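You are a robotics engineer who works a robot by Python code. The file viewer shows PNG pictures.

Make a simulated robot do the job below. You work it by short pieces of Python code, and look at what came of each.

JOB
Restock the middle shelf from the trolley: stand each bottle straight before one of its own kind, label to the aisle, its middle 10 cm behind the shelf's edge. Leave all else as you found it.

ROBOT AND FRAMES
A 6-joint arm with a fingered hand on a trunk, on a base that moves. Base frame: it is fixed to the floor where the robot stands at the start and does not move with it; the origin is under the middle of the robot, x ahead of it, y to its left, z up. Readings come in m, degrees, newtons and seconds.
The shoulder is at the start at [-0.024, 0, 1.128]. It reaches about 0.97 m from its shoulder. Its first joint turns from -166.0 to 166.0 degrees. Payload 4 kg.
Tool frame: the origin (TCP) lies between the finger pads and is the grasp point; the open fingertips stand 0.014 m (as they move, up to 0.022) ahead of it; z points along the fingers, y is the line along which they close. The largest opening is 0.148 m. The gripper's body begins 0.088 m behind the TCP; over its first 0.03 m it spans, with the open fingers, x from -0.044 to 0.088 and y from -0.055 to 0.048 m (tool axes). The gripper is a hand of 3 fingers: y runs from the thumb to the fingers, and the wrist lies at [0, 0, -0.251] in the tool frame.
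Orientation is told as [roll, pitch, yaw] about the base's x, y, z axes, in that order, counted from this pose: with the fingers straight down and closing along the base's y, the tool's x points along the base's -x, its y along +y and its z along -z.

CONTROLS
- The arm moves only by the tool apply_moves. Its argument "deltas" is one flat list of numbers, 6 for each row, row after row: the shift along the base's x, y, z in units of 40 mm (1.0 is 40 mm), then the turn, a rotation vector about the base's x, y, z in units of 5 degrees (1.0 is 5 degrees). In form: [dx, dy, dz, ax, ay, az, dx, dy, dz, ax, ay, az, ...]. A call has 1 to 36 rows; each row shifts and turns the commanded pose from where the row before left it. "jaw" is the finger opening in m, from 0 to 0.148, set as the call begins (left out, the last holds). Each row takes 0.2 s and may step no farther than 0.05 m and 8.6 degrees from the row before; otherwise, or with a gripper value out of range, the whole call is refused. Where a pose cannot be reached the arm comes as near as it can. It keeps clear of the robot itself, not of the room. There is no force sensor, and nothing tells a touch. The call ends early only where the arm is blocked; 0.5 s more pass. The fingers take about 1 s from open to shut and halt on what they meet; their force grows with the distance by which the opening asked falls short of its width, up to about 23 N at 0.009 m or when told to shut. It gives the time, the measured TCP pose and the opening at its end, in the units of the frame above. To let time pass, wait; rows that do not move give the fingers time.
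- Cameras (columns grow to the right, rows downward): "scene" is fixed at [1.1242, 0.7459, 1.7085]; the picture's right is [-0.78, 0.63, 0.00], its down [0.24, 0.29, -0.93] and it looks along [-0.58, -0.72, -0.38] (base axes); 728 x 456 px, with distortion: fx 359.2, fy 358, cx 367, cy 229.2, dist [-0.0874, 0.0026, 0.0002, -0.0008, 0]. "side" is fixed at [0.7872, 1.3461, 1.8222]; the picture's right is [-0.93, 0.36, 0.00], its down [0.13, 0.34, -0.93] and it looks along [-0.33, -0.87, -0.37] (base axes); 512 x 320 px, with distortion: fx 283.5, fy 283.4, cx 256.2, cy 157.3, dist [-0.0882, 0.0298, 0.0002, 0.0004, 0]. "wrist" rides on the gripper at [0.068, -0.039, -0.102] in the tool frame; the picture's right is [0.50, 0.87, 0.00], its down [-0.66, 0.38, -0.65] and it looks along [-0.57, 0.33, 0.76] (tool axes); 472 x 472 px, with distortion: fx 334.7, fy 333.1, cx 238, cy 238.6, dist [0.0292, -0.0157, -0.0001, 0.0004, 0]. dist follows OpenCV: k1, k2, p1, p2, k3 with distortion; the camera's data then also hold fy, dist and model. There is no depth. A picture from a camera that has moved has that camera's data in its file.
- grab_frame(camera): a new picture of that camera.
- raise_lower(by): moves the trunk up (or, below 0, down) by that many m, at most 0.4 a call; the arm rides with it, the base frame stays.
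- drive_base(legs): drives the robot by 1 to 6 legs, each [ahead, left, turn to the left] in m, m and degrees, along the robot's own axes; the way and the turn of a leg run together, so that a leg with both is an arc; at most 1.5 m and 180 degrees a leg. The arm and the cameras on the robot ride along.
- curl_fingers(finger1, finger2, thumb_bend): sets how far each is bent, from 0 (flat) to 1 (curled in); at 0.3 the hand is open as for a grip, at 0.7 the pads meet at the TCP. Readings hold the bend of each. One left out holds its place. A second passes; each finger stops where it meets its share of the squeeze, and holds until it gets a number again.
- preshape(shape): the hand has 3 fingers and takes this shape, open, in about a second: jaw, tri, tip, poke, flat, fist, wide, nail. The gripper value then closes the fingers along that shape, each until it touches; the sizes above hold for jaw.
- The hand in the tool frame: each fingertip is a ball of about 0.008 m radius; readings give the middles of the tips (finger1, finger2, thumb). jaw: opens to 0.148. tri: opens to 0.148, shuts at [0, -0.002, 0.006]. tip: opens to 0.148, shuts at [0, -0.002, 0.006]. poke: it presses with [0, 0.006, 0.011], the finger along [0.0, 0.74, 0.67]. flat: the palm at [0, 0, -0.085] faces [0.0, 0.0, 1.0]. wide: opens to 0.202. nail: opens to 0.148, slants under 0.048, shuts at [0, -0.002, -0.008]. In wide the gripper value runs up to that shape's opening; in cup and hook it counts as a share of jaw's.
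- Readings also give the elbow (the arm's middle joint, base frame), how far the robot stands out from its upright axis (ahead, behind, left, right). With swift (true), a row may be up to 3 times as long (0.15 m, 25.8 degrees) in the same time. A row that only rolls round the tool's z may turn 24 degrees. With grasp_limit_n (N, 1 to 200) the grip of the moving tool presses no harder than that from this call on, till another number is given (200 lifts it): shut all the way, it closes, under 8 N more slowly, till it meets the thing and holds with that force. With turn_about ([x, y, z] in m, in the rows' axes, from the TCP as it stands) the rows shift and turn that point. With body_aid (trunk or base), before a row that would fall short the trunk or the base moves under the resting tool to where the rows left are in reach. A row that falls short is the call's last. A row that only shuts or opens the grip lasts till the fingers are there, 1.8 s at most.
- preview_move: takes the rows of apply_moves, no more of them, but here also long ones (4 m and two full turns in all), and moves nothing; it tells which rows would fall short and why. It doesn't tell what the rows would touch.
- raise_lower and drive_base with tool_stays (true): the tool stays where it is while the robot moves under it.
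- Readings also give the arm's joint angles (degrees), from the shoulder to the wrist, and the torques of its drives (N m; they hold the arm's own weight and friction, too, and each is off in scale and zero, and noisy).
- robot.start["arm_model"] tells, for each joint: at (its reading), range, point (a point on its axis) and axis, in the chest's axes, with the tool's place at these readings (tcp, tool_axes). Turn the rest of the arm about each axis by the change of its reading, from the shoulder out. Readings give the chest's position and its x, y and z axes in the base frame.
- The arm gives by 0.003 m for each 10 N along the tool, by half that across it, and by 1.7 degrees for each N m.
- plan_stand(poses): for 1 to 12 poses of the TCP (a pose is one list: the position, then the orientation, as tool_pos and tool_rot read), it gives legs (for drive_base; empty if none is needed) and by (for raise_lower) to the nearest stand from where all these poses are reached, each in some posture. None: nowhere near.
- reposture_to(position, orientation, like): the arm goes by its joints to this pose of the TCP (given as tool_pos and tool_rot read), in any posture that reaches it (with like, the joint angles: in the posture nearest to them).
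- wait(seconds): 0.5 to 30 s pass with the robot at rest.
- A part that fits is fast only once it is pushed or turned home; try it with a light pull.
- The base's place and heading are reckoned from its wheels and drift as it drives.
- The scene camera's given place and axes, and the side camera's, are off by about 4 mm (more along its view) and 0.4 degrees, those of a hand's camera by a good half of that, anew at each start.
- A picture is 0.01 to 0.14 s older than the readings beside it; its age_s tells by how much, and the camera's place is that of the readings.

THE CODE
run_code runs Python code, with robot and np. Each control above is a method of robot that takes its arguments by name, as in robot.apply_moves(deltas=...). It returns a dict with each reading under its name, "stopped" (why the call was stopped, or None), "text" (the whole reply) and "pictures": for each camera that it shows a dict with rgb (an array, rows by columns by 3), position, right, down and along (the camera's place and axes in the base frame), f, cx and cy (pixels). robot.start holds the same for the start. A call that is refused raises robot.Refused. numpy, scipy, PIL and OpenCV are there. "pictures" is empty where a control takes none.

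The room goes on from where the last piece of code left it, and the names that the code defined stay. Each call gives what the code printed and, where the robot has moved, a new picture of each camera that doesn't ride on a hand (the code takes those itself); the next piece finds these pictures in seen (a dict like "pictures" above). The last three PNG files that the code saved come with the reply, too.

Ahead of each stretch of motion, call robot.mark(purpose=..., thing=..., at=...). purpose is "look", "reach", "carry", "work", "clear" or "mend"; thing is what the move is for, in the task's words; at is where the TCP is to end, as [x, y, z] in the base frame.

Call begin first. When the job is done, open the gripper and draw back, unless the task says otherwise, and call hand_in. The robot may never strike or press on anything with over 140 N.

Request:
begin()

```text
The code runs in /workdir/runs/start0.
clock: 0.0
tool_pos: [0.2402, 0.1755, 1.2472]
tool_rot: [0.0, -0.1, 0.0]
finger_gap: 0.1479
shape: jaw
bend: [0.3, 0.3, 0.3]
fingertips: [[0.0716, 0.0405, 0.0064], [-0.0716, 0.0407, 0.0058], [0.0003, -0.0818, 0.0067]]
joint angles: [-39.1, -16.6, 0.0, 107.6, -4.8, 83.1, -50.5]
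joint torques: [-0.22, -5.49, -0.36, -7.36, -0.03, 0.07, 0.06]
elbow: [-0.0275, -0.042, 1.5006]
trunk travel left (down, up): [-0.277, 0.04]
robot x, y, heading: [-0.0008, -0.0033, 0.0]
stands out: [0.323, 0.276, 0.335, 0.26]
chest position: [-0.0529, 0.0002, 1.1328]
chest axes: [[0.9915, 0.0, -0.1299], [0.0, 1.0, 0.0], [0.1299, 0.0, 0.9915]]
at 0 s; pictures: scene, side
```

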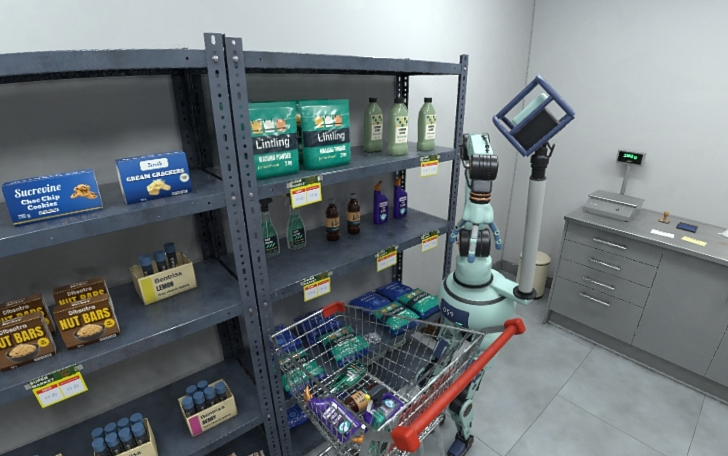

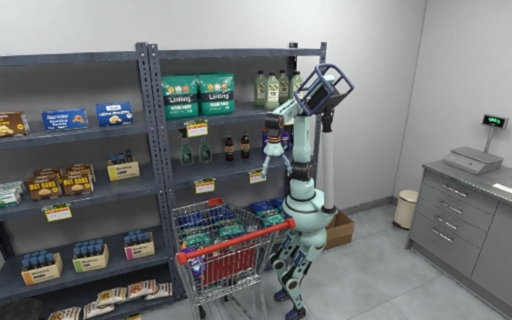

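```python
import cv2, json
from PIL import Image
s=robot.start
for k,v in s.items():
    if k not in('pictures',): print(k, ':', v)
for k,p in s['pictures'].items():
    print(k,{a:(b if a!='rgb' else b.shape) for a,b in p.items()})
w=robot.grab_frame(camera='wrist')
print(w.keys())
pw=w['pictures']['wrist']
print({a:(b if a!='rgb' else b.shape) for a,b in pw.items()})
def up(rgb,box,sc,name):
    x0,y0,x1,y1=box
    im=cv2.resize(rgb[y0:y1,x0:x1],None,fx=sc,fy=sc,interpolation=cv2.INTER_CUBIC)
    Image.fromarray(im).save(name)
up(s['pictures']['scene']['rgb'],(240,140,500,320),5,'a.png')
up(s['pictures']['scene']['rgb'],(260,290,540,456),5,'b.png')
up(pw['rgb'],(0,0,472,472),2,'c.png')
```

```text
stopped : None
text : clock: 0.0
tool_pos: [0.2402, 0.1755, 1.2472]
tool_rot: [0.0, -0.1, 0.0]
finger_gap: 0.1479
shape: jaw
bend: [0.3, 0.3, 0.3]
fingertips: [[0.0716, 0.0405, 0.0064], [-0.0716, 0.0407, 0.0058], [0.0003, -0.0818, 0.0067]]
joint angles: [-39.1, -16.6, 0.0, 107.6, -4.8, 83.1, -50.5]
joint torques: [-0.22, -5.49, -0.36, -7.36, -0.03, 0.07, 0.06]
elbow: [-0.0275, -0.042, 1.5006]
trunk travel left (down, up): [-0.277, 0.04]
robot x, y, heading: [-0.0008, -0.0033, 0.0]
stands out: [0.323, 0.276, 0.335, 0.26]
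chest position: [-0.0529, 0.0002, 1.1328]
chest axes: [[0.9915, 0.0, -0.1299], [0.0, 1.0, 0.0], [0.1299, 0.0, 0.9915]]
clock : 0.0
tool_pos : [0.2402, 0.1755, 1.2472]
tool_rot : [0.0, -0.1, 0.0]
finger_gap : 0.1479
shape : jaw
bend : [0.3, 0.3, 0.3]
fingertips : [[0.0716, 0.0405, 0.0064], [-0.0716, 0.0407, 0.0058], [0.0003, -0.0818, 0.0067]]
joint angles : [-39.1, -16.6, 0.0, 107.6, -4.8, 83.1, -50.5]
joint torques : [-0.22, -5.49, -0.36, -7.36, -0.03, 0.07, 0.06]
elbow : [-0.0275, -0.042, 1.5006]
trunk travel left (down, up) : [-0.277, 0.04]
robot x, y, heading : [-0.0008, -0.0033, 0.0]
stands out : [0.323, 0.276, 0.335, 0.26]
chest position : [-0.0529, 0.0002, 1.1328]
chest axes : [[0.9915, 0.0, -0.1299], [0.0, 1.0, 0.0], [0.1299, 0.0, 0.9915]]
arm_model : {'at': [-39.14, -16.59, 0.0, 107.65, -4.77, 83.12, -50.51], 'range': [[-164.0, 164.0], [-84.0, 118.0], [0.0, 0.0], [2.0, 147.0], [-164.0, 164.0], [-115.0, 115.0], [-172.0, 172.0]], 'point': [[0.03, 0.0, -0.1675], [0.03, 0.0, 0.0], [0.0051, -0.0202, 0.1076], [-0.0246, -0.0445, 0.3697], [0.0617, 0.0258, 0.4056], [0.2439, 0.1741, 0.4013], [0.2531, 0.1741, 0.3319]], 'axis': [[0.0, 0.0, -1.0], [-0.6312, 0.7756, 0.0], [0.0, 0.0, 0.0], [-0.6312, 0.7756, 0.0], [0.7755, 0.6311, -0.0185], [-0.6302, 0.772, -0.0831], [0.1308, 0.0001, -0.9914]], 'slides': [False, False, False, False, False, False, False], 'tcp': [0.2767, 0.1741, 0.1528], 'tool_axes': [[-0.9914, 0.0004, -0.1308], [0.0004, 1.0, 0.0001], [0.1308, 0.0001, -0.9914]]}
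scene {'position': array([1.1242, 0.7459, 1.7085]), 'right': array([-0.7758,  0.631 ,  0.    ]), 'down': array([ 0.2391,  0.294 , -0.9254]), 'along': array([-0.5839, -0.7179, -0.379 ]), 'f': 359.2, 'cx': 367.0, 'cy': 229.2, 'fy': 358.0, 'dist': array([-0.0874,  0.0026,  0.0002, -0.0008,  0.    ]), 'model': 'radial', 'age_s': 0.11, 'rgb': (456, 728, 3)}
wrist {'position': array([0.1714, 0.1353, 1.3494]), 'right': array([-4.993e-01,  8.664e-01, -2.000e-04]), 'down': array([0.6555, 0.3778, 0.6539]), 'along': array([ 0.5667,  0.3264, -0.7566]), 'f': 334.7, 'cx': 238.0, 'cy': 238.6, 'fy': 333.1, 'dist': array([ 0.0292, -0.0157, -0.0001,  0.0004,  0.    ]), 'model': 'radial', 'age_s': 0.05, 'rgb': (472, 472, 3)}
side {'position': array([0.7872, 1.3461, 1.8222]), 'right': array([-0.9337,  0.3582,  0.    ]), 'down': array([ 0.131 ,  0.3416, -0.9307]), 'along': array([-0.3334, -0.8689, -0.3658]), 'f': 283.5, 'cx': 256.2, 'cy': 157.3, 'fy': 283.4, 'dist': array([-0.0882,  0.0298,  0.0002,  0.0004,  0.    ]), 'model': 'radial', 'age_s': 0.109, 'rgb': (320, 512, 3)}
dict_keys(['stopped', 'text', 'taken', 'pictures'])
{'position': array([0.1714, 0.1353, 1.3494]), 'right': array([-4.993e-01,  8.664e-01, -2.000e-04]), 'down': array([0.6555, 0.3778, 0.6539]), 'along': array([ 0.5667,  0.3264, -0.7566]), 'f': 334.7, 'cx': 238.0, 'cy': 238.6, 'fy': 333.1, 'dist': array([ 0.0292, -0.0157, -0.0001,  0.0004,  0.    ]), 'model': 'radial', 'age_s': 0.05, 'rgb': (472, 472, 3)}
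at 0 s; pictures: a.png, b.png, c.png
```

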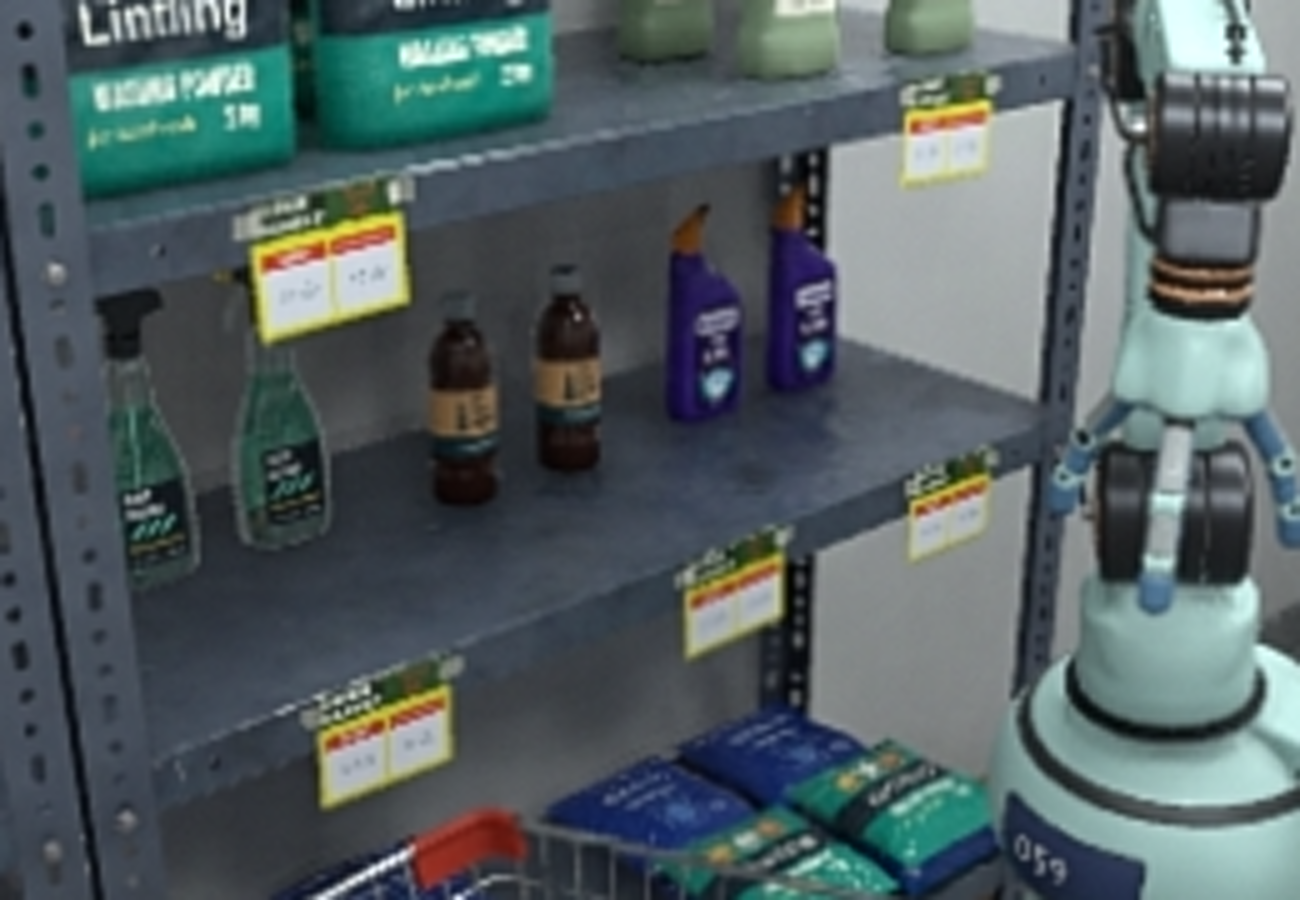

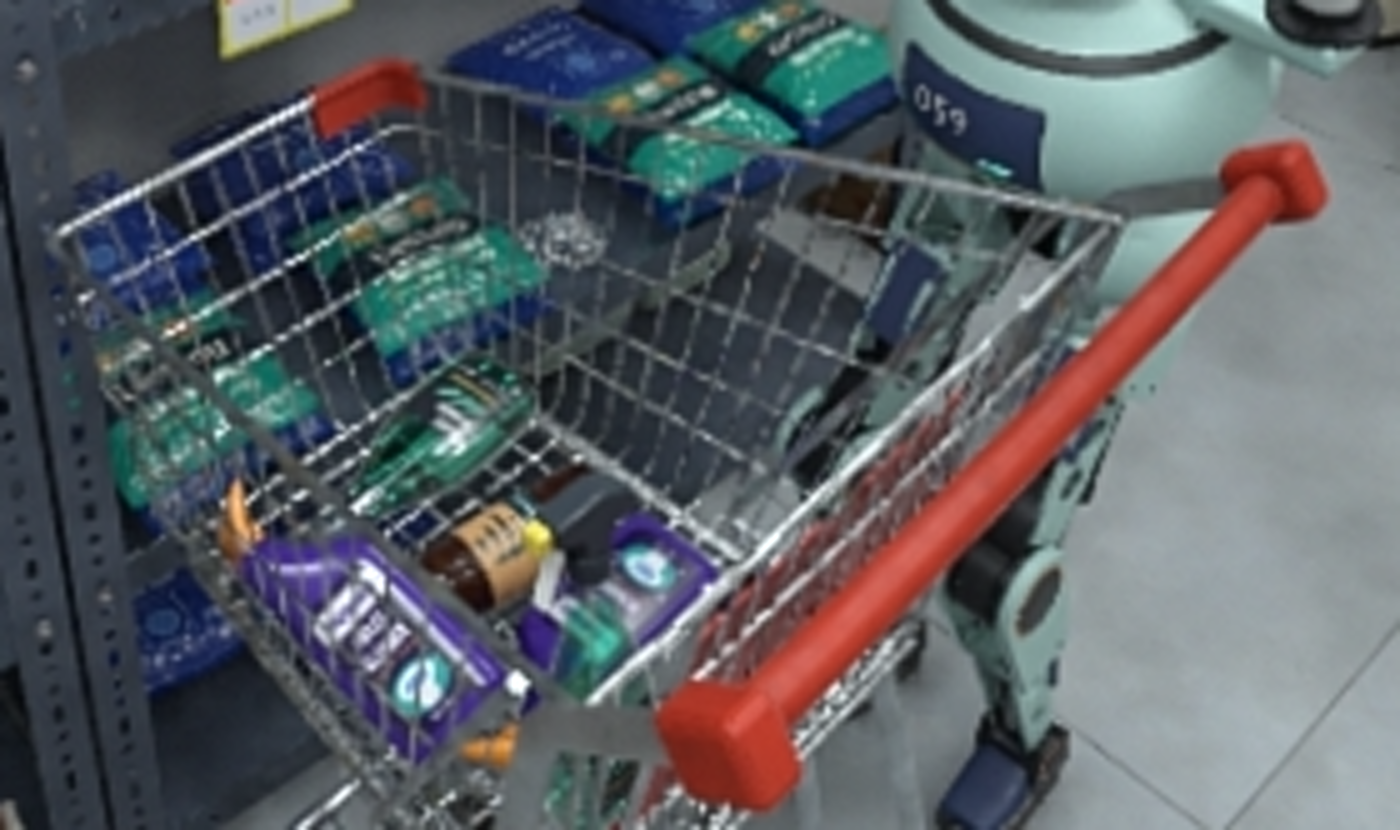

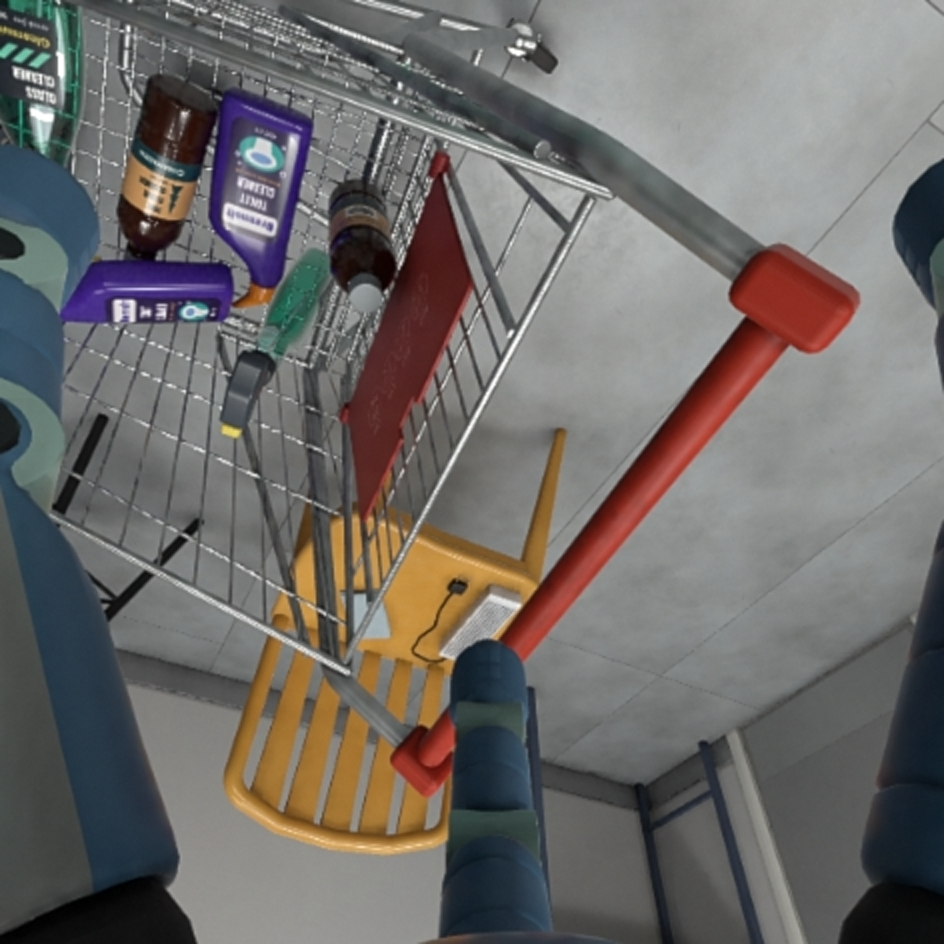

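```python
from scipy.spatial.transform import Rotation as Rot
def K(p): return np.array([[p['f'],0,p['cx']],[0,p.get('fy',p['f']),p['cy']],[0,0,1.]])
def RC(p): 
    R=np.array([p['right'],p['down'],p['along']]).T
    u,_,vt=np.linalg.svd(R); return u@vt
def ray(p,uv):
    n=cv2.undistortPointsIter(np.array([[uv]],float),K(p),np.array(p['dist'],float),None,None,(3,50,1e-9))[0,0]
    d=RC(p)@np.array([n[0],n[1],1]); return np.array(p['position'],float),d/np.linalg.norm(d)
def proj(p,X):
    X=np.atleast_2d(np.array(X,float)); c=(X-p['position'])@RC(p)
    return cv2.projectPoints(c,np.zeros(3),np.zeros(3),K(p),np.array(p['dist'],float))[0][:,0]
def tri(*obs):
    A=np.zeros((3,3));b=np.zeros(3);rs=[]
    for p,uv in obs:
        o,d=ray(p,uv);M=np.eye(3)-np.outer(d,d);A+=M;b+=M@o;rs.append((o,M))
    X=np.linalg.solve(A,b)
    return X.round(4),[round(float(np.linalg.norm(M@(X-o))),4) for o,M in rs]
def onpl(p,uv,ax,val):
    o,d=ray(p,uv);return (o+d*(val-o[ax])/d[ax]).round(4)
def upg(rgb,box,sc,name,step=10,marks=None,gam=1.0):
    x0,y0,x1,y1=box
    im=cv2.resize(rgb[y0:y1,x0:x1],None,fx=sc,fy=sc,interpolation=cv2.INTER_CUBIC)
    if gam!=1: im=((im/255.)**gam*255).astype(np.uint8)
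    im=im.copy()
    if step:
      for x in range((x0//step+1)*step,x1,step):
        X=int((x-x0+.5)*sc);cv2.line(im,(X,0),(X,10),(255,255,0),1);cv2.putText(im,str(x),(X-12,22),0,.4,(255,255,0),1)
      for y in range((y0//step+1)*step,y1,step):
        Y=int((y-y0+.5)*sc);cv2.line(im,(0,Y),(10,Y),(255,255,0),1);cv2.putText(im,str(y),(12,Y+4),0,.4,(255,255,0),1)
    if marks is not None:
        for u,v in marks:
            cv2.circle(im,(int((u-x0+.5)*sc),int((v-y0+.5)*sc)),2,(255,0,255),-1)
    Image.fromarray(im).save(name)
S0=s['pictures']['scene'];D0=s['pictures']['side'];W0=s['pictures']['wrist']
upg(D0['rgb'],(160,110,320,210),8,'a.png',gam=.7)
upg(D0['rgb'],(160,190,320,320),8,'b.png',gam=.7)
upg(W0['rgb'],(0,0,260,260),5,'c.png',step=20,gam=.8)
```

```text
at 0 s; pictures: a.png, b.png, c.png
```

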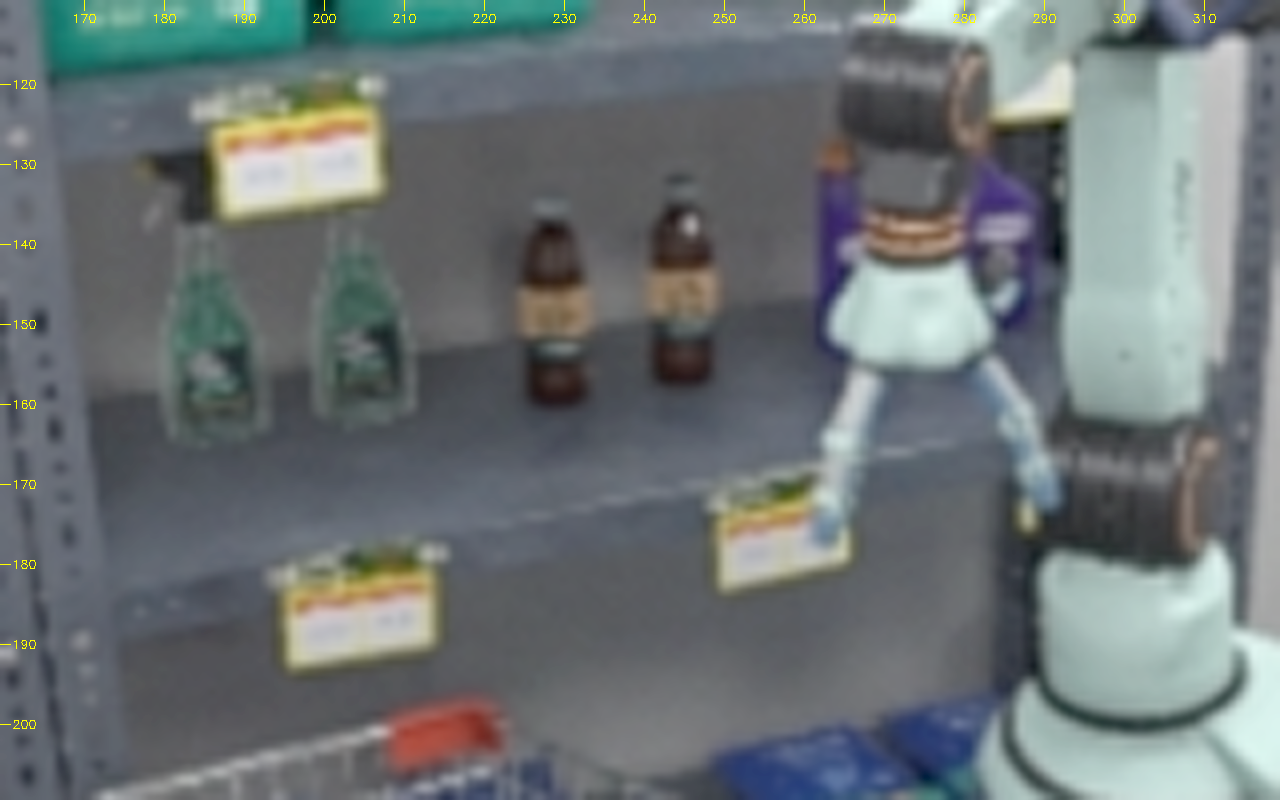

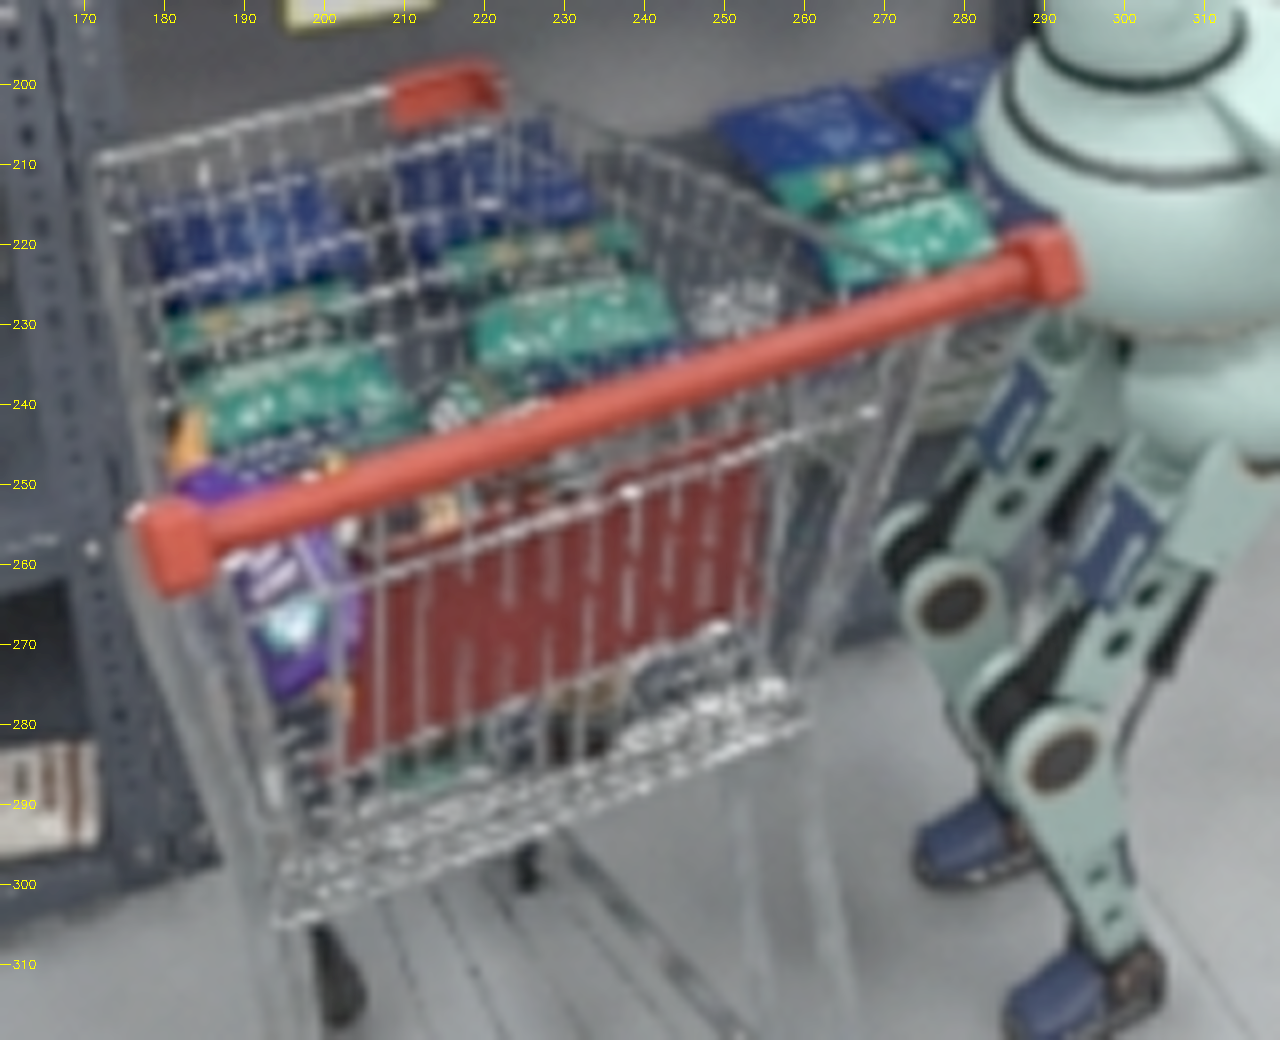

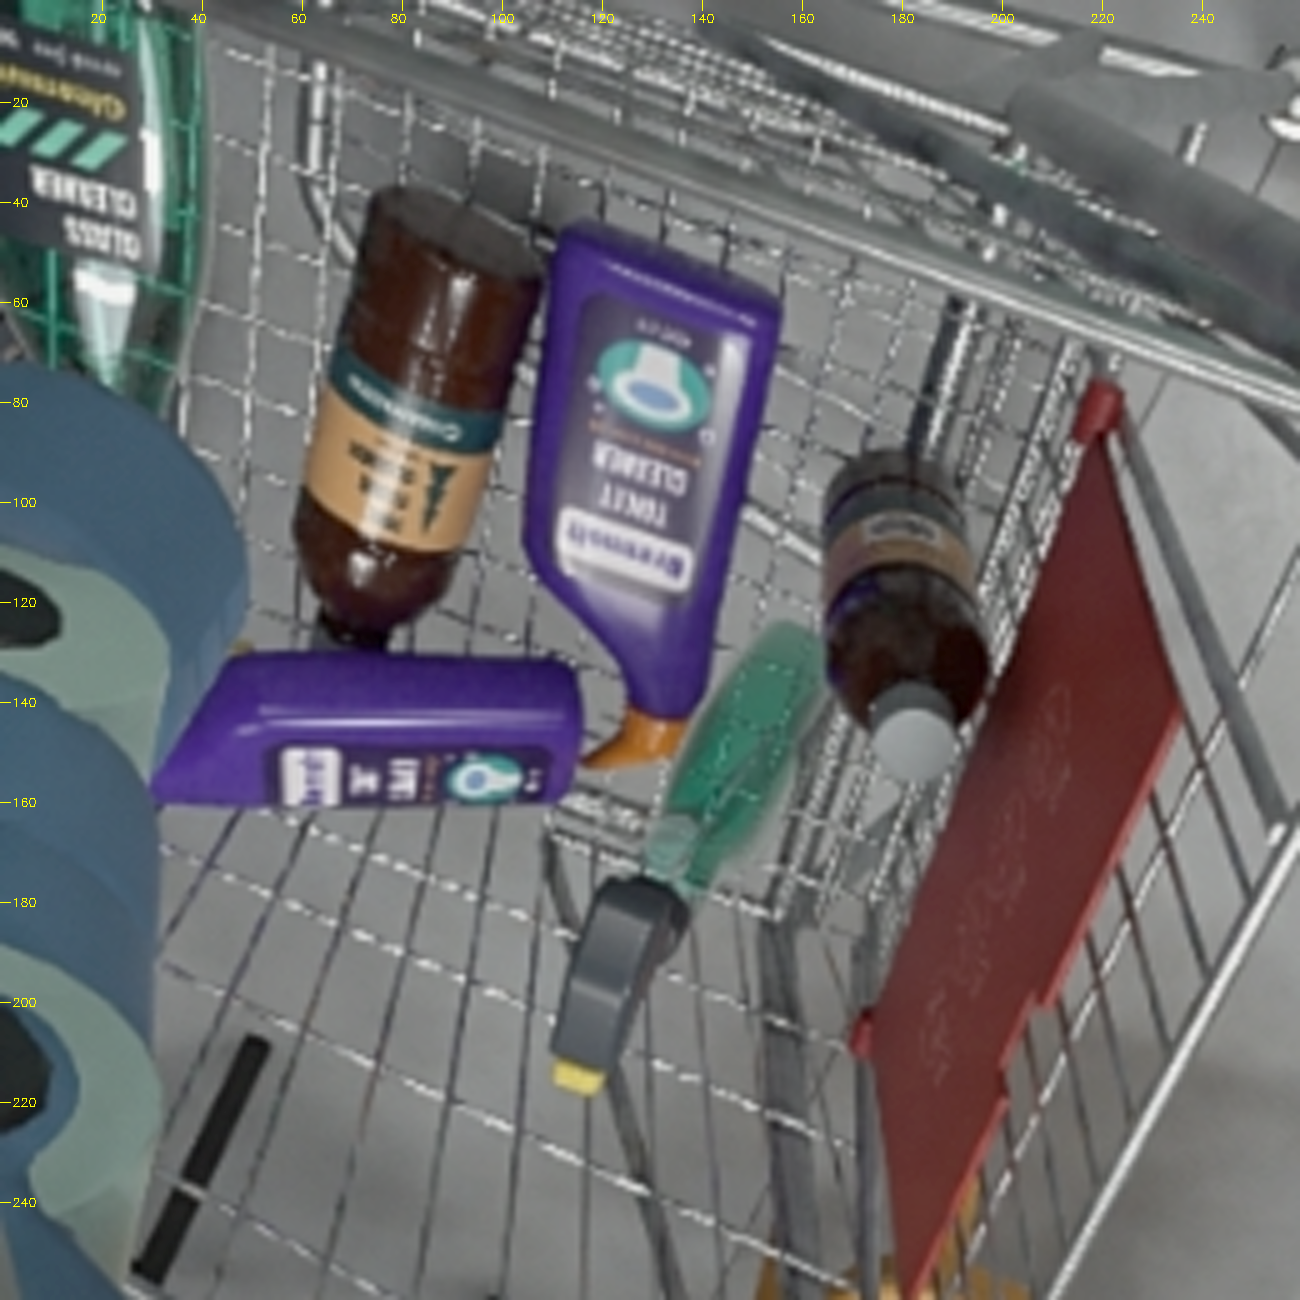

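```python
upg(S0['rgb'],(250,170,370,310),9,'a.png',gam=.7)
upg(S0['rgb'],(350,140,480,280),9,'b.png',gam=.7)
upg(S0['rgb'],(290,345,430,456),10,'c.png',gam=.7)
```

```text
at 0 s; pictures: a.png, b.png, c.png
```

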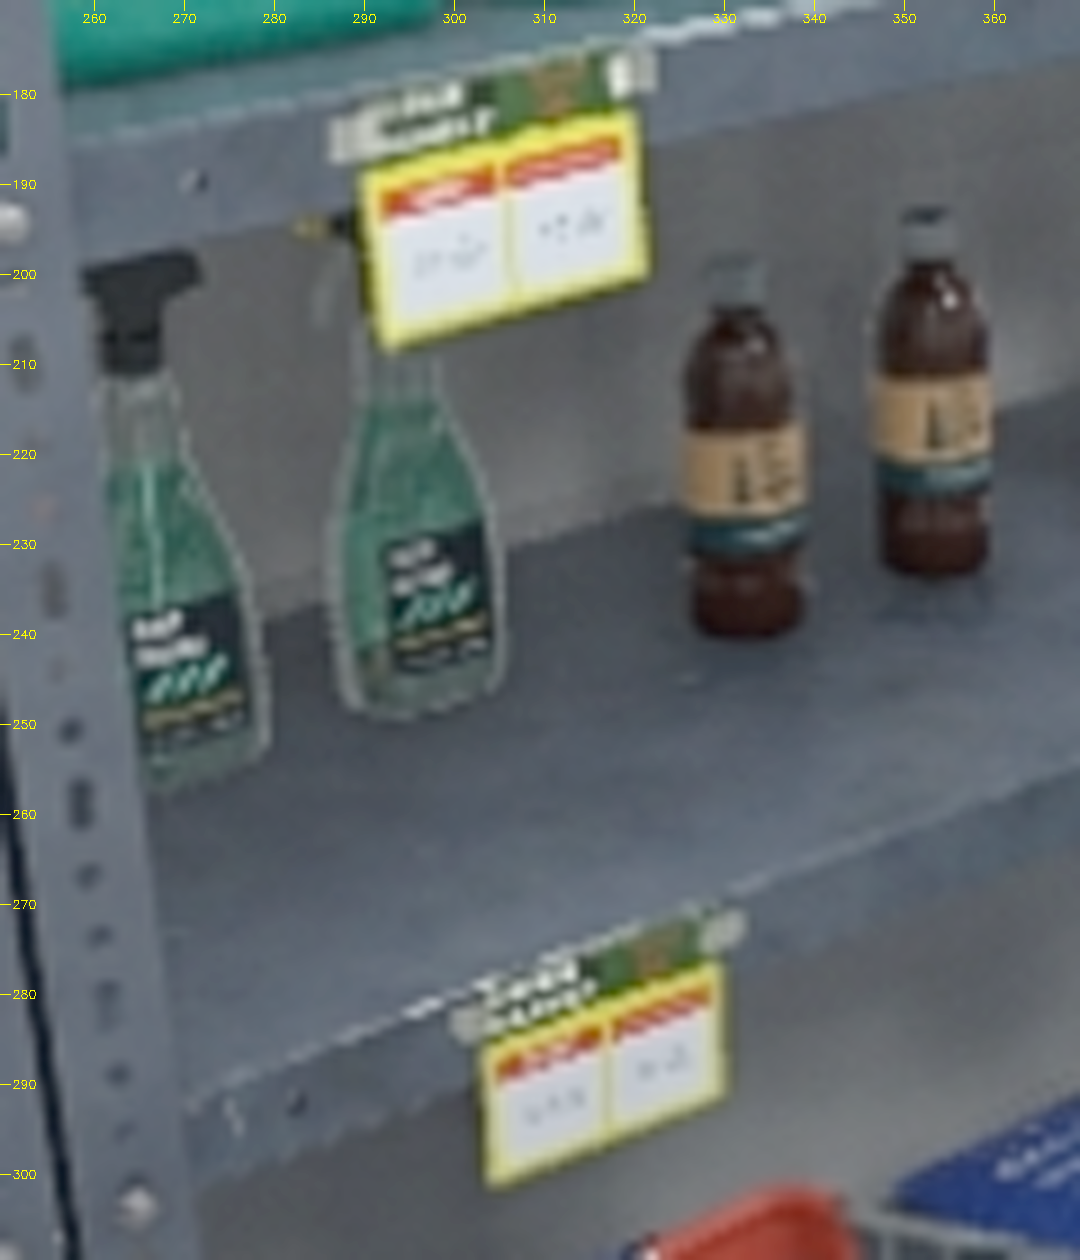

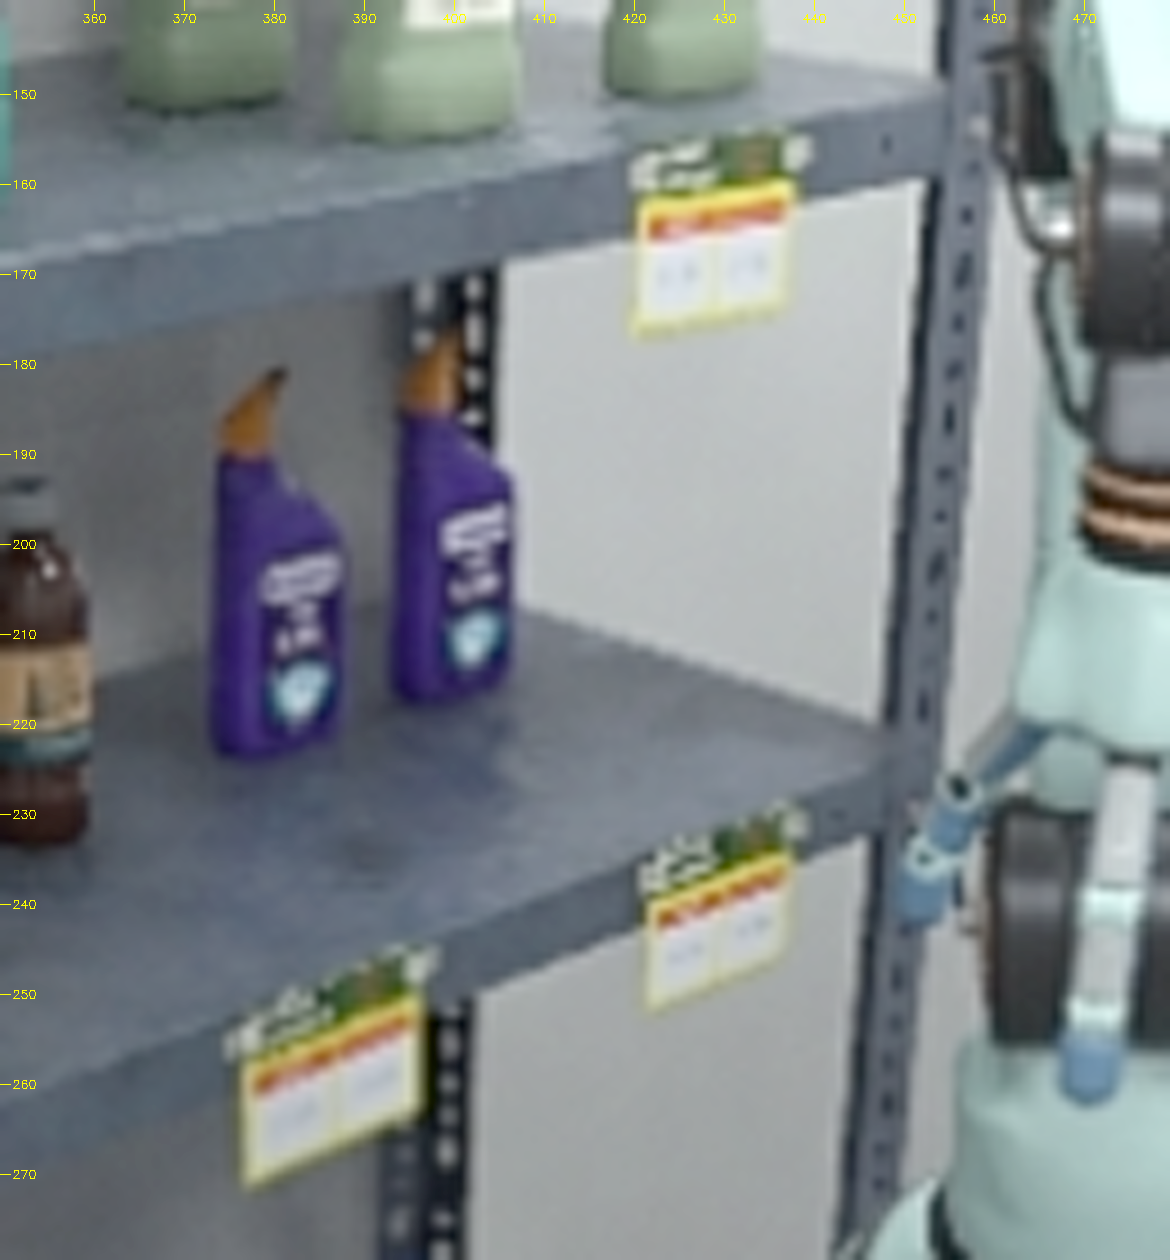

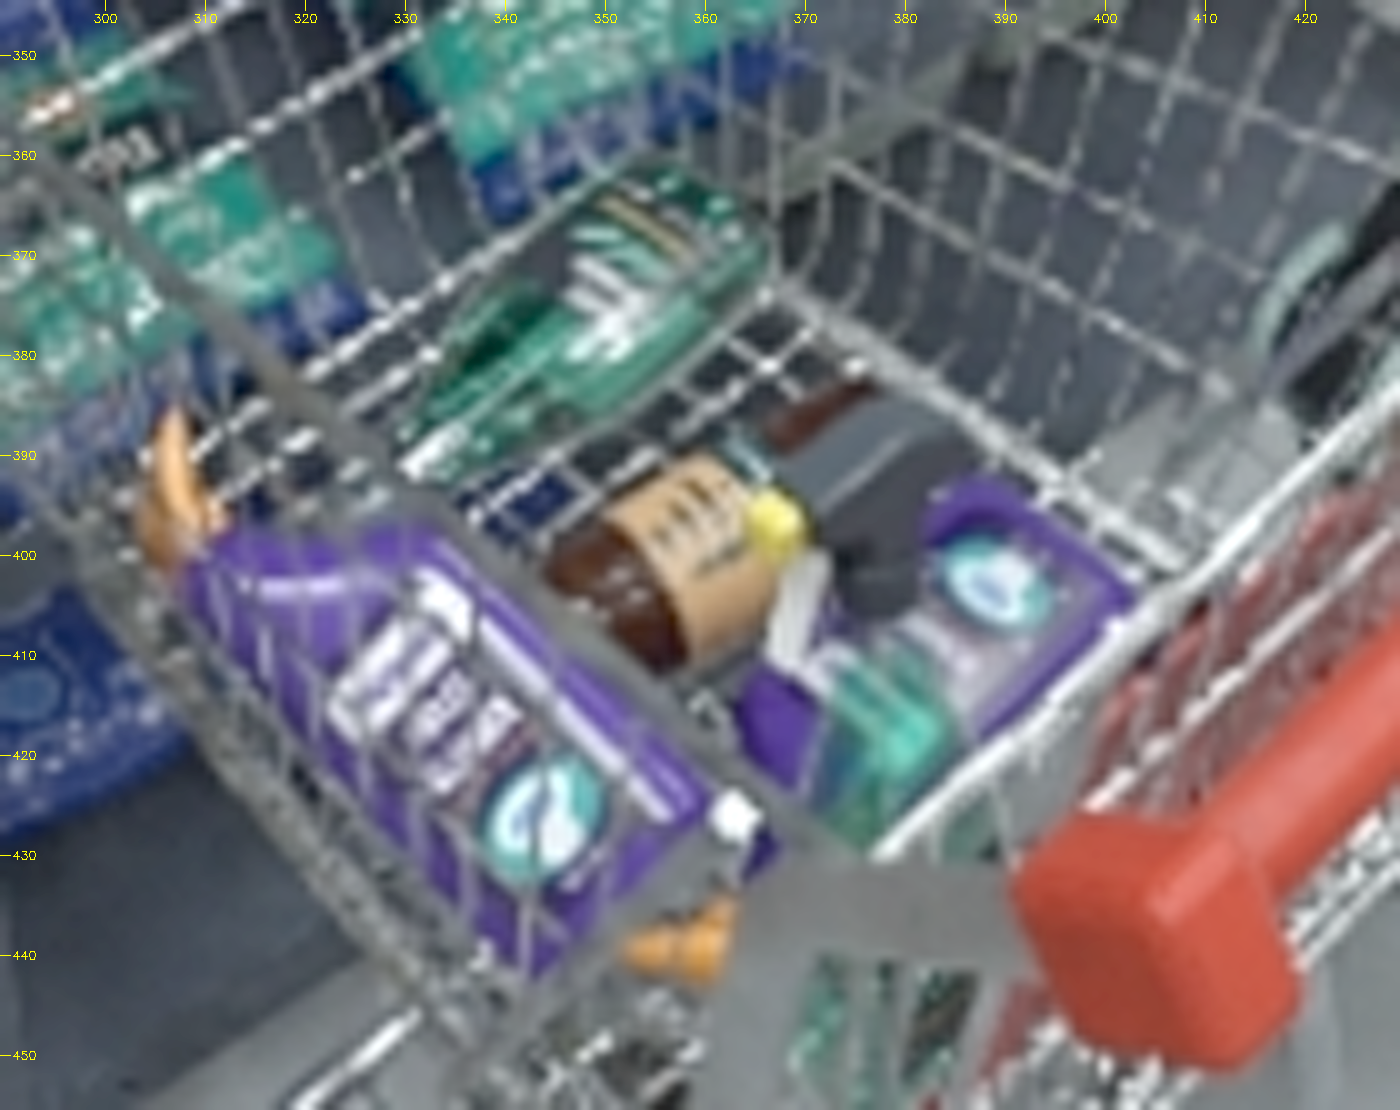

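```python
def Z(box,sc,X,Y): return (box[0]+X/sc-.5, box[1]+Y/sc-.5)
sa=lambda X,Y:Z((250,170),9,X,Y); sb=lambda X,Y:Z((350,140),9,X,Y); sc_=lambda X,Y:Z((290,345),10,X,Y)
da=lambda X,Y:Z((160,110),8,X,Y); db=lambda X,Y:Z((160,190),8,X,Y); wc=lambda X,Y:Z((0,0),5,X,Y)
sbb=lambda X,Y:Z((260,290),5,X,Y); w2=lambda X,Y:Z((0,0),2,X,Y)
print('tag1 BL',tri((S0,sa(488,1190)),(D0,da(286,671))))
print('tag1 BR',tri((S0,sa(727,1099)),(D0,da(438,645))))
print('tag1 TL',tri((S0,sa(480,1045)),(D0,da(281,594))))
print('tag1 TR',tri((S0,sa(724,957)),(D0,da(437,567))))
print('tag2 BL',tri((S0,sb(243,1190)),(D0,da(719,593))))
print('tag2 BR',tri((S0,sb(420,1110)),(D0,da(852,565))))
print('utag BL',tri((S0,sa(382,355)),(D0,da(219,222))))
print('utag BR',tri((S0,sa(651,277)),(D0,da(386,198))))
print('utag TL',tri((S0,sa(358,173)),(D0,da(212,127))))
print('brown1 cap',tri((S0,sa(738,262)),(D0,da(550,202))))
print('brown2 cap',tri((S0,sa(927,212)),(D0,da(681,178))))
print('brown1 lab',tri((S0,sa(745,470)),(D0,da(555,310))))
print('brown2 lab',tri((S0,sa(933,415)),(D0,da(684,290))))
print('spray1 neck',tri((S0,sa(133,365)),(D0,da(200,218))))
print('spray2 base',tri((S0,sa(425,700)),(D0,da(365,415))))
print('bolt',tri((S0,sa(137,1205)),(D0,da(82,640))))
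print('bolt up',tri((S0,sa(10,220)),(D0,da(18,137))))
print('purple1 cap',tri((S0,sb(245,440)),(D0,da(836,160))))
print('--trolley')
print('handle near',tri((S0,sbb(1277,180)),(D0,db(1045,262)),(W0,w2(795,297))))
print('handle far',tri((S0,sbb(730,745)),(D0,db(180,548)),(W0,w2(422,762))))
print('rim rear near',tri((S0,sbb(1118,217)),(W0,w2(608,192))))
print('rim front far',tri((S0,sbb(58,238)),(D0,db(97,160))))
print('rim front near',tri((S0,sbb(410,70)),(D0,db(490,68))))
print('spray nozzle',tri((S0,sc_(772,522)),(W0,wc(578,1078)),(D0,db(335,465))))
print('P_edge logo',tri((S0,sc_(545,818)),(W0,wc(483,778)),(D0,db(292,625))))
print('P_flat logo',tri((S0,sc_(993,583)),(W0,wc(655,385))))
print('P_flat tip',tri((S0,sc_(622,950)),(W0,wc(583,763))))
print('P_edge tip',tri((S0,sc_(178,408)),(D0,db(190,410))))
print('brown lying label',tri((S0,sc_(690,520)),(W0,wc(390,490))))
print('spray lying text',tri((S0,sc_(610,295)),(W0,wc(88,205))))
```

```text
tag1 BL (array([ 0.5769, -0.3128,  0.9295]), [0.0014, 0.0014])
tag1 BR (array([ 0.4492, -0.3203,  0.9236]), [0.0034, 0.0034])
tag1 TL (array([ 0.5748, -0.3134,  0.9998]), [0.0007, 0.0007])
tag1 TR (array([ 0.4449, -0.3241,  0.9939]), [0.0031, 0.0031])
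tag2 BL (array([ 0.1973, -0.326 ,  0.9249]), [0.0029, 0.0029])
tag2 BR (array([ 0.0677, -0.335 ,  0.9243]), [0.0037, 0.0037])
utag BL (array([ 0.5975, -0.304 ,  1.3158]), [0.0025, 0.0025])
utag BR (array([ 0.4673, -0.3211,  1.3157]), [0.0021, 0.0021])
utag TL (array([ 0.5949, -0.3171,  1.3845]), [0.0034, 0.0034])
brown1 cap (array([ 0.2749, -0.5508,  1.2271]), [0.0011, 0.0011])
brown2 cap (array([ 0.1451, -0.5668,  1.2282]), [0.0042, 0.0042])
brown1 lab (array([ 0.274 , -0.5528,  1.119 ]), [0.0051, 0.0051])
brown2 lab (array([ 0.1453, -0.5637,  1.1175]), [0.0063, 0.0063])
spray1 neck (array([ 0.5815, -0.5839,  1.2345]), [0.0039, 0.0039])
spray2 base (array([ 0.4507, -0.5802,  1.0307]), [0.0048, 0.0048])
bolt (array([ 0.7333, -0.3073,  0.9898]), [0.0012, 0.0012])
bolt up (array([ 0.7342, -0.3047,  1.3952]), [0.0027, 0.0027])
purple1 cap (array([-0.0135, -0.5761,  1.2239]), [0.0071, 0.0071])
--trolley
handle near (array([0.2261, 0.3468, 1.0385]), [0.0058, 0.0066, 0.0032])
handle far (array([0.7467, 0.407 , 1.037 ]), [0.0022, 0.0017, 0.0016])
rim rear near (array([0.2425, 0.2602, 0.9611]), [0.0001, 0.0001])
rim front far (array([ 0.7392, -0.2749,  0.8642]), [0.0013, 0.0013])
rim front near (array([ 0.4154, -0.2913,  0.8696]), [0.0057, 0.0057])
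spray nozzle (array([0.6246, 0.1251, 0.8352]), [0.0047, 0.0021, 0.0053])
P_edge logo (array([0.6528, 0.0334, 0.6306]), [0.0057, 0.0026, 0.0056])
P_flat logo (array([0.452 , 0.046 , 0.6117]), [0.0019, 0.0019])
P_flat tip (array([0.6436, 0.0682, 0.5905]), [0.0032, 0.0032])
P_edge tip (array([ 0.7009, -0.1036,  0.7394]), [0.0014, 0.0014])
brown lying label (array([ 0.5351, -0.0311,  0.6376]), [0.0024, 0.0024])
spray lying text (array([ 0.4871, -0.1485,  0.6332]), [0.0053, 0.0053])
at 0 s; pictures: none, as the robot has not moved
```

```python
for z in (1.01,1.02,1.03):
    print(z,'scene',[tuple(onpl(S0,uv,2,z)[:2]) for uv in (sa(200,1100),sa(425,1003),sa(1000,795),sb(150,1060),sb(550,905),sb(870,760))])
    print(z,'side',[tuple(onpl(D0,uv,2,z)[:2]) for uv in (da(130,585),da(500,520),da(680,487),da(950,440))])
for nm,uv in dict(g2=sa(425,700),b1=sa(747,620),b2=sa(934,560),p1=sb(275,738),p2=sb(452,685)).items(): print(nm,onpl(S0,uv,2,1.02))
for nm,uv in dict(g1=da(217,435),g2=da(365,418),b1=da(557,395),b2=da(683,375)).items(): print(nm,onpl(D0,uv,2,1.02))
R0=np.diag([-1.,1,-1])
def rot2R(rpy): return Rot.from_euler('xyz',rpy,degrees=True).as_matrix()@R0
def R2rot(R): return Rot.from_matrix(R@R0.T).as_euler('xyz',degrees=True)
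Rp=np.array([[0,0,-1],[1,0,0],[0,-1,0.]]).T
print(R2rot(Rp))
for x in (.58,.45,.275,.145,-.01,-.14):
    print(x,robot.plan_stand(poses=[[x,-.42,1.13,*R2rot(Rp)]])['text'])
for p in ([.66,-.02,.65,0,0,0],[.5,-.15,.61,0,0,0],[.5,.05,.6,0,0,0]):
    print(p,robot.plan_stand(poses=[p])['text'])
```

```text
1.01 scene [(np.float64(0.6933), np.float64(-0.3301)), (np.float64(0.5844), np.float64(-0.3415)), (np.float64(0.2747), np.float64(-0.342)), (np.float64(0.2528), np.float64(-0.3311)), (np.float64(-0.0272), np.float64(-0.339)), (np.float64(-0.3275), np.float64(-0.3679))]
1.01 side [(np.float64(0.6888), np.float64(-0.353)), (np.float64(0.3784), np.float64(-0.368)), (np.float64(0.2134), np.float64(-0.3784)), (np.float64(-0.0526), np.float64(-0.3897))]
1.02 scene [(np.float64(0.6995), np.float64(-0.3147)), (np.float64(0.5922), np.float64(-0.326)), (np.float64(0.2868), np.float64(-0.3265)), (np.float64(0.2653), np.float64(-0.3157)), (np.float64(-0.0107), np.float64(-0.3234)), (np.float64(-0.3067), np.float64(-0.3519))]
1.02 side [(np.float64(0.69), np.float64(-0.332)), (np.float64(0.3835), np.float64(-0.3469)), (np.float64(0.2205), np.float64(-0.3572)), (np.float64(-0.0422), np.float64(-0.3683))]
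1.03 scene [(np.float64(0.7056), np.float64(-0.2993)), (np.float64(0.5999), np.float64(-0.3104)), (np.float64(0.299), np.float64(-0.3109)), (np.float64(0.2778), np.float64(-0.3003)), (np.float64(0.0058), np.float64(-0.3079)), (np.float64(-0.2859), np.float64(-0.336))]
1.03 side [(np.float64(0.6912), np.float64(-0.3111)), (np.float64(0.3885), np.float64(-0.3258)), (np.float64(0.2275), np.float64(-0.3359)), (np.float64(-0.0319), np.float64(-0.3469))]
g2 [ 0.4459 -0.5909  1.02  ]
b1 [ 0.2639 -0.5721  1.02  ]
b2 [ 0.1373 -0.5756  1.02  ]
p1 [-0.0594 -0.5988  1.02  ]
p2 [-0.205  -0.5989  1.02  ]
g1 [ 0.5804 -0.6191  1.02  ]
g2 [ 0.4444 -0.611   1.02  ]
b1 [ 0.2609 -0.6026  1.02  ]
b2 [ 0.1316 -0.6094  1.02  ]
solution.py:74: UserWarning: Gimbal lock detected. Setting third angle to zero since it is not possible to uniquely determine all angles.
[-90. -90.   0.]
0.58 legs: [[0.075, 0.0, 0.0]]
by: 0.0
0.45 legs: []
by: 0.0
0.275 legs: []
by: 0.0
0.145 legs: [[-0.075, 0.0, 0.0]]
by: 0.0
-0.01 legs: [[0.0, 0.15, 0.0]]
by: 0.0
-0.14 legs: []
by: -0.2
[0.66, -0.02, 0.65, 0, 0, 0] legs: [[0.15, 0.0, 0.0]]
by: 0.0
[0.5, -0.15, 0.61, 0, 0, 0] legs: [[0.075, 0.0, 0.0]]
by: 0.0
[0.5, 0.05, 0.6, 0, 0, 0] legs: []
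by: -0.1
at 0 s; pictures: scene, side
```

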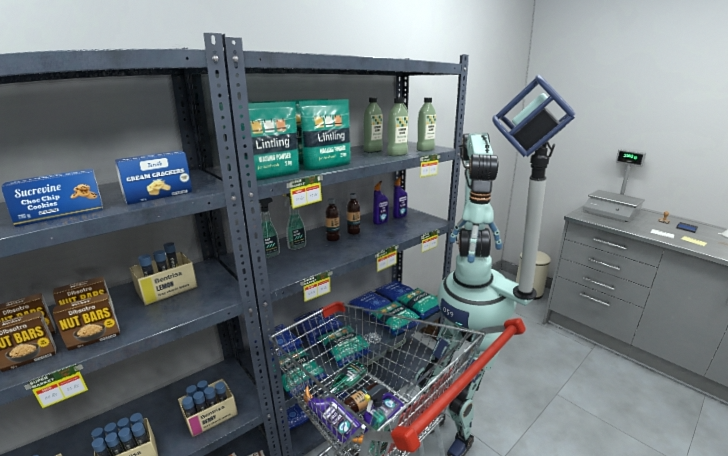

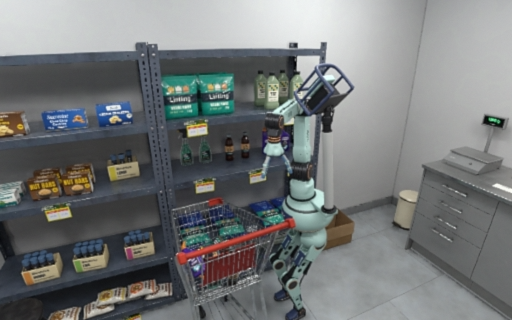

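```python
am=s['arm_model'];AT=np.array(am['at']);PT=np.array(am['point']);AX=np.array(am['axis']);RG=np.array(am['range'])
TA=np.array(am['tool_axes']).T
u,_,vt=np.linalg.svd(TA);TA=u@vt
JI=[0,1,3,4,5,6]
def rodr(a,t):
    a=a/np.linalg.norm(a);Kx=np.array([[0,-a[2],a[1]],[a[2],0,-a[0]],[-a[1],a[0],0]]);return np.eye(3)+np.sin(t)*Kx+(1-np.cos(t))*Kx@Kx
def fkc(q):
    R=np.eye(3);t=np.zeros(3);pts=[];axs=[]
    for j in JI:
        pts.append(R@PT[j]+t);axs.append(R@AX[j]/np.linalg.norm(AX[j]))
        Rj=rodr(AX[j],np.radians(q[j]-AT[j]));t=t+R@(PT[j]-Rj@PT[j]);R=R@Rj
    return R@np.array(am['tcp'])+t,R@TA,np.array(pts),np.array(axs)
def chest(r): return np.array(r['chest position']),np.array(r['chest axes']).T
def fk(q,ch):
    p,R,pts,axs=fkc(q);return ch[0]+ch[1]@p,ch[1]@R,ch[0]+pts@ch[1].T
print(fk(AT,chest(s)))
for e in (2,20,60,100,147):
    q=np.array([0,0,0,e,0,0,0.]);p,R,pts,_=fkc(q);print(e,pts.round(3).tolist(),np.linalg.norm(pts[4]-pts[1]).round(3))
print(fkc(np.zeros(7)))
print(robot.preview_move(deltas=[10,-5,-14,0,0,0])['text'])
print(robot.preview_move(deltas=[7,-5,-16,0,0,0])['text'])
```

```text
(array([0.24129677, 0.1743    , 1.24835787]), array([[-9.99972638e-01,  4.04746003e-04,  9.05357174e-04],
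       [ 4.04823509e-04,  9.99999915e-01,  7.34105179e-05],
       [-9.05327385e-04,  7.37750191e-05, -9.99972717e-01]]), array([[-4.49132500e-02,  2.00000000e-04,  9.62826750e-01],
       [-2.31550000e-02,  2.00000000e-04,  1.12890300e+00],
       [-2.92668700e-02, -4.43000000e-02,  1.50255309e+00],
       [ 6.09629900e-02,  2.60000000e-02,  1.52693757e+00],
       [ 2.41055720e-01,  1.74300000e-01,  1.49900634e+00],
       [ 2.41162460e-01,  1.74300000e-01,  1.42900116e+00]]))
2 [[0.03, 0.0, -0.168], [0.03, 0.0, 0.0], [0.068, -0.0, 0.374], [0.034, 0.0, 0.486], [0.042, 0.0, 0.721], [0.045, -0.0, 0.791]] 0.721
20 [[0.03, 0.0, -0.168], [0.03, 0.0, 0.0], [0.068, -0.0, 0.374], [0.07, 0.0, 0.491], [0.151, 0.0, 0.712], [0.174, -0.0, 0.778]] 0.722
60 [[0.03, 0.0, -0.168], [0.03, 0.0, 0.0], [0.068, -0.0, 0.374], [0.145, 0.0, 0.463], [0.348, 0.0, 0.58], [0.409, -0.0, 0.615]] 0.662
100 [[0.03, 0.0, -0.168], [0.03, 0.0, 0.0], [0.068, -0.0, 0.374], [0.184, -0.0, 0.393], [0.415, 0.0, 0.352], [0.484, -0.0, 0.34]] 0.522
147 [[0.03, 0.0, -0.168], [0.03, 0.0, 0.0], [0.068, -0.0, 0.374], [0.16, 0.0, 0.302], [0.288, 0.0, 0.105], [0.326, -0.0, 0.047]] 0.279
(array([3.00276857e-02, 8.45272420e-06, 9.70667415e-01]), array([[-4.89297751e-05, -9.99999999e-01, -2.18477571e-05],
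       [ 9.99999999e-01, -4.89295887e-05, -8.52991691e-06],
       [ 8.52884790e-06, -2.18481744e-05,  1.00000000e+00]]), array([[ 3.00000000e-02,  0.00000000e+00, -1.67500000e-01],
       [ 3.00000000e-02,  0.00000000e+00,  0.00000000e+00],
       [ 6.80520254e-02, -5.10531301e-05,  3.74421608e-01],
       [ 3.00990089e-02,  1.43905366e-06,  4.85047807e-01],
       [ 3.00507740e-02,  1.43194379e-05,  7.20012097e-01],
       [ 3.00183606e-02, -1.92435746e-05,  7.90019224e-01]]), array([[ 0.00000000e+00,  0.00000000e+00, -1.00000000e+00],
       [ 9.78501145e-06,  1.00000000e+00,  0.00000000e+00],
       [ 9.78501145e-06,  1.00000000e+00,  9.31418097e-18],
       [ 2.90364470e-07, -1.44400136e-05,  1.00000000e+00],
       [-3.47011114e-05,  9.99999999e-01,  4.08890800e-05],
       [-4.84381037e-05, -8.51115353e-06,  9.99999999e-01]]))
every row is in reach
fingertips at the last pose, as now bent (base frame): [[0.57, 0.015, 0.681], [0.712, 0.015, 0.681], [0.641, -0.108, 0.681]]
every row is in reach
fingertips at the last pose, as now bent (base frame): [[0.45, 0.015, 0.601], [0.592, 0.015, 0.601], [0.521, -0.108, 0.601]]
at 0 s; pictures: scene, side
```

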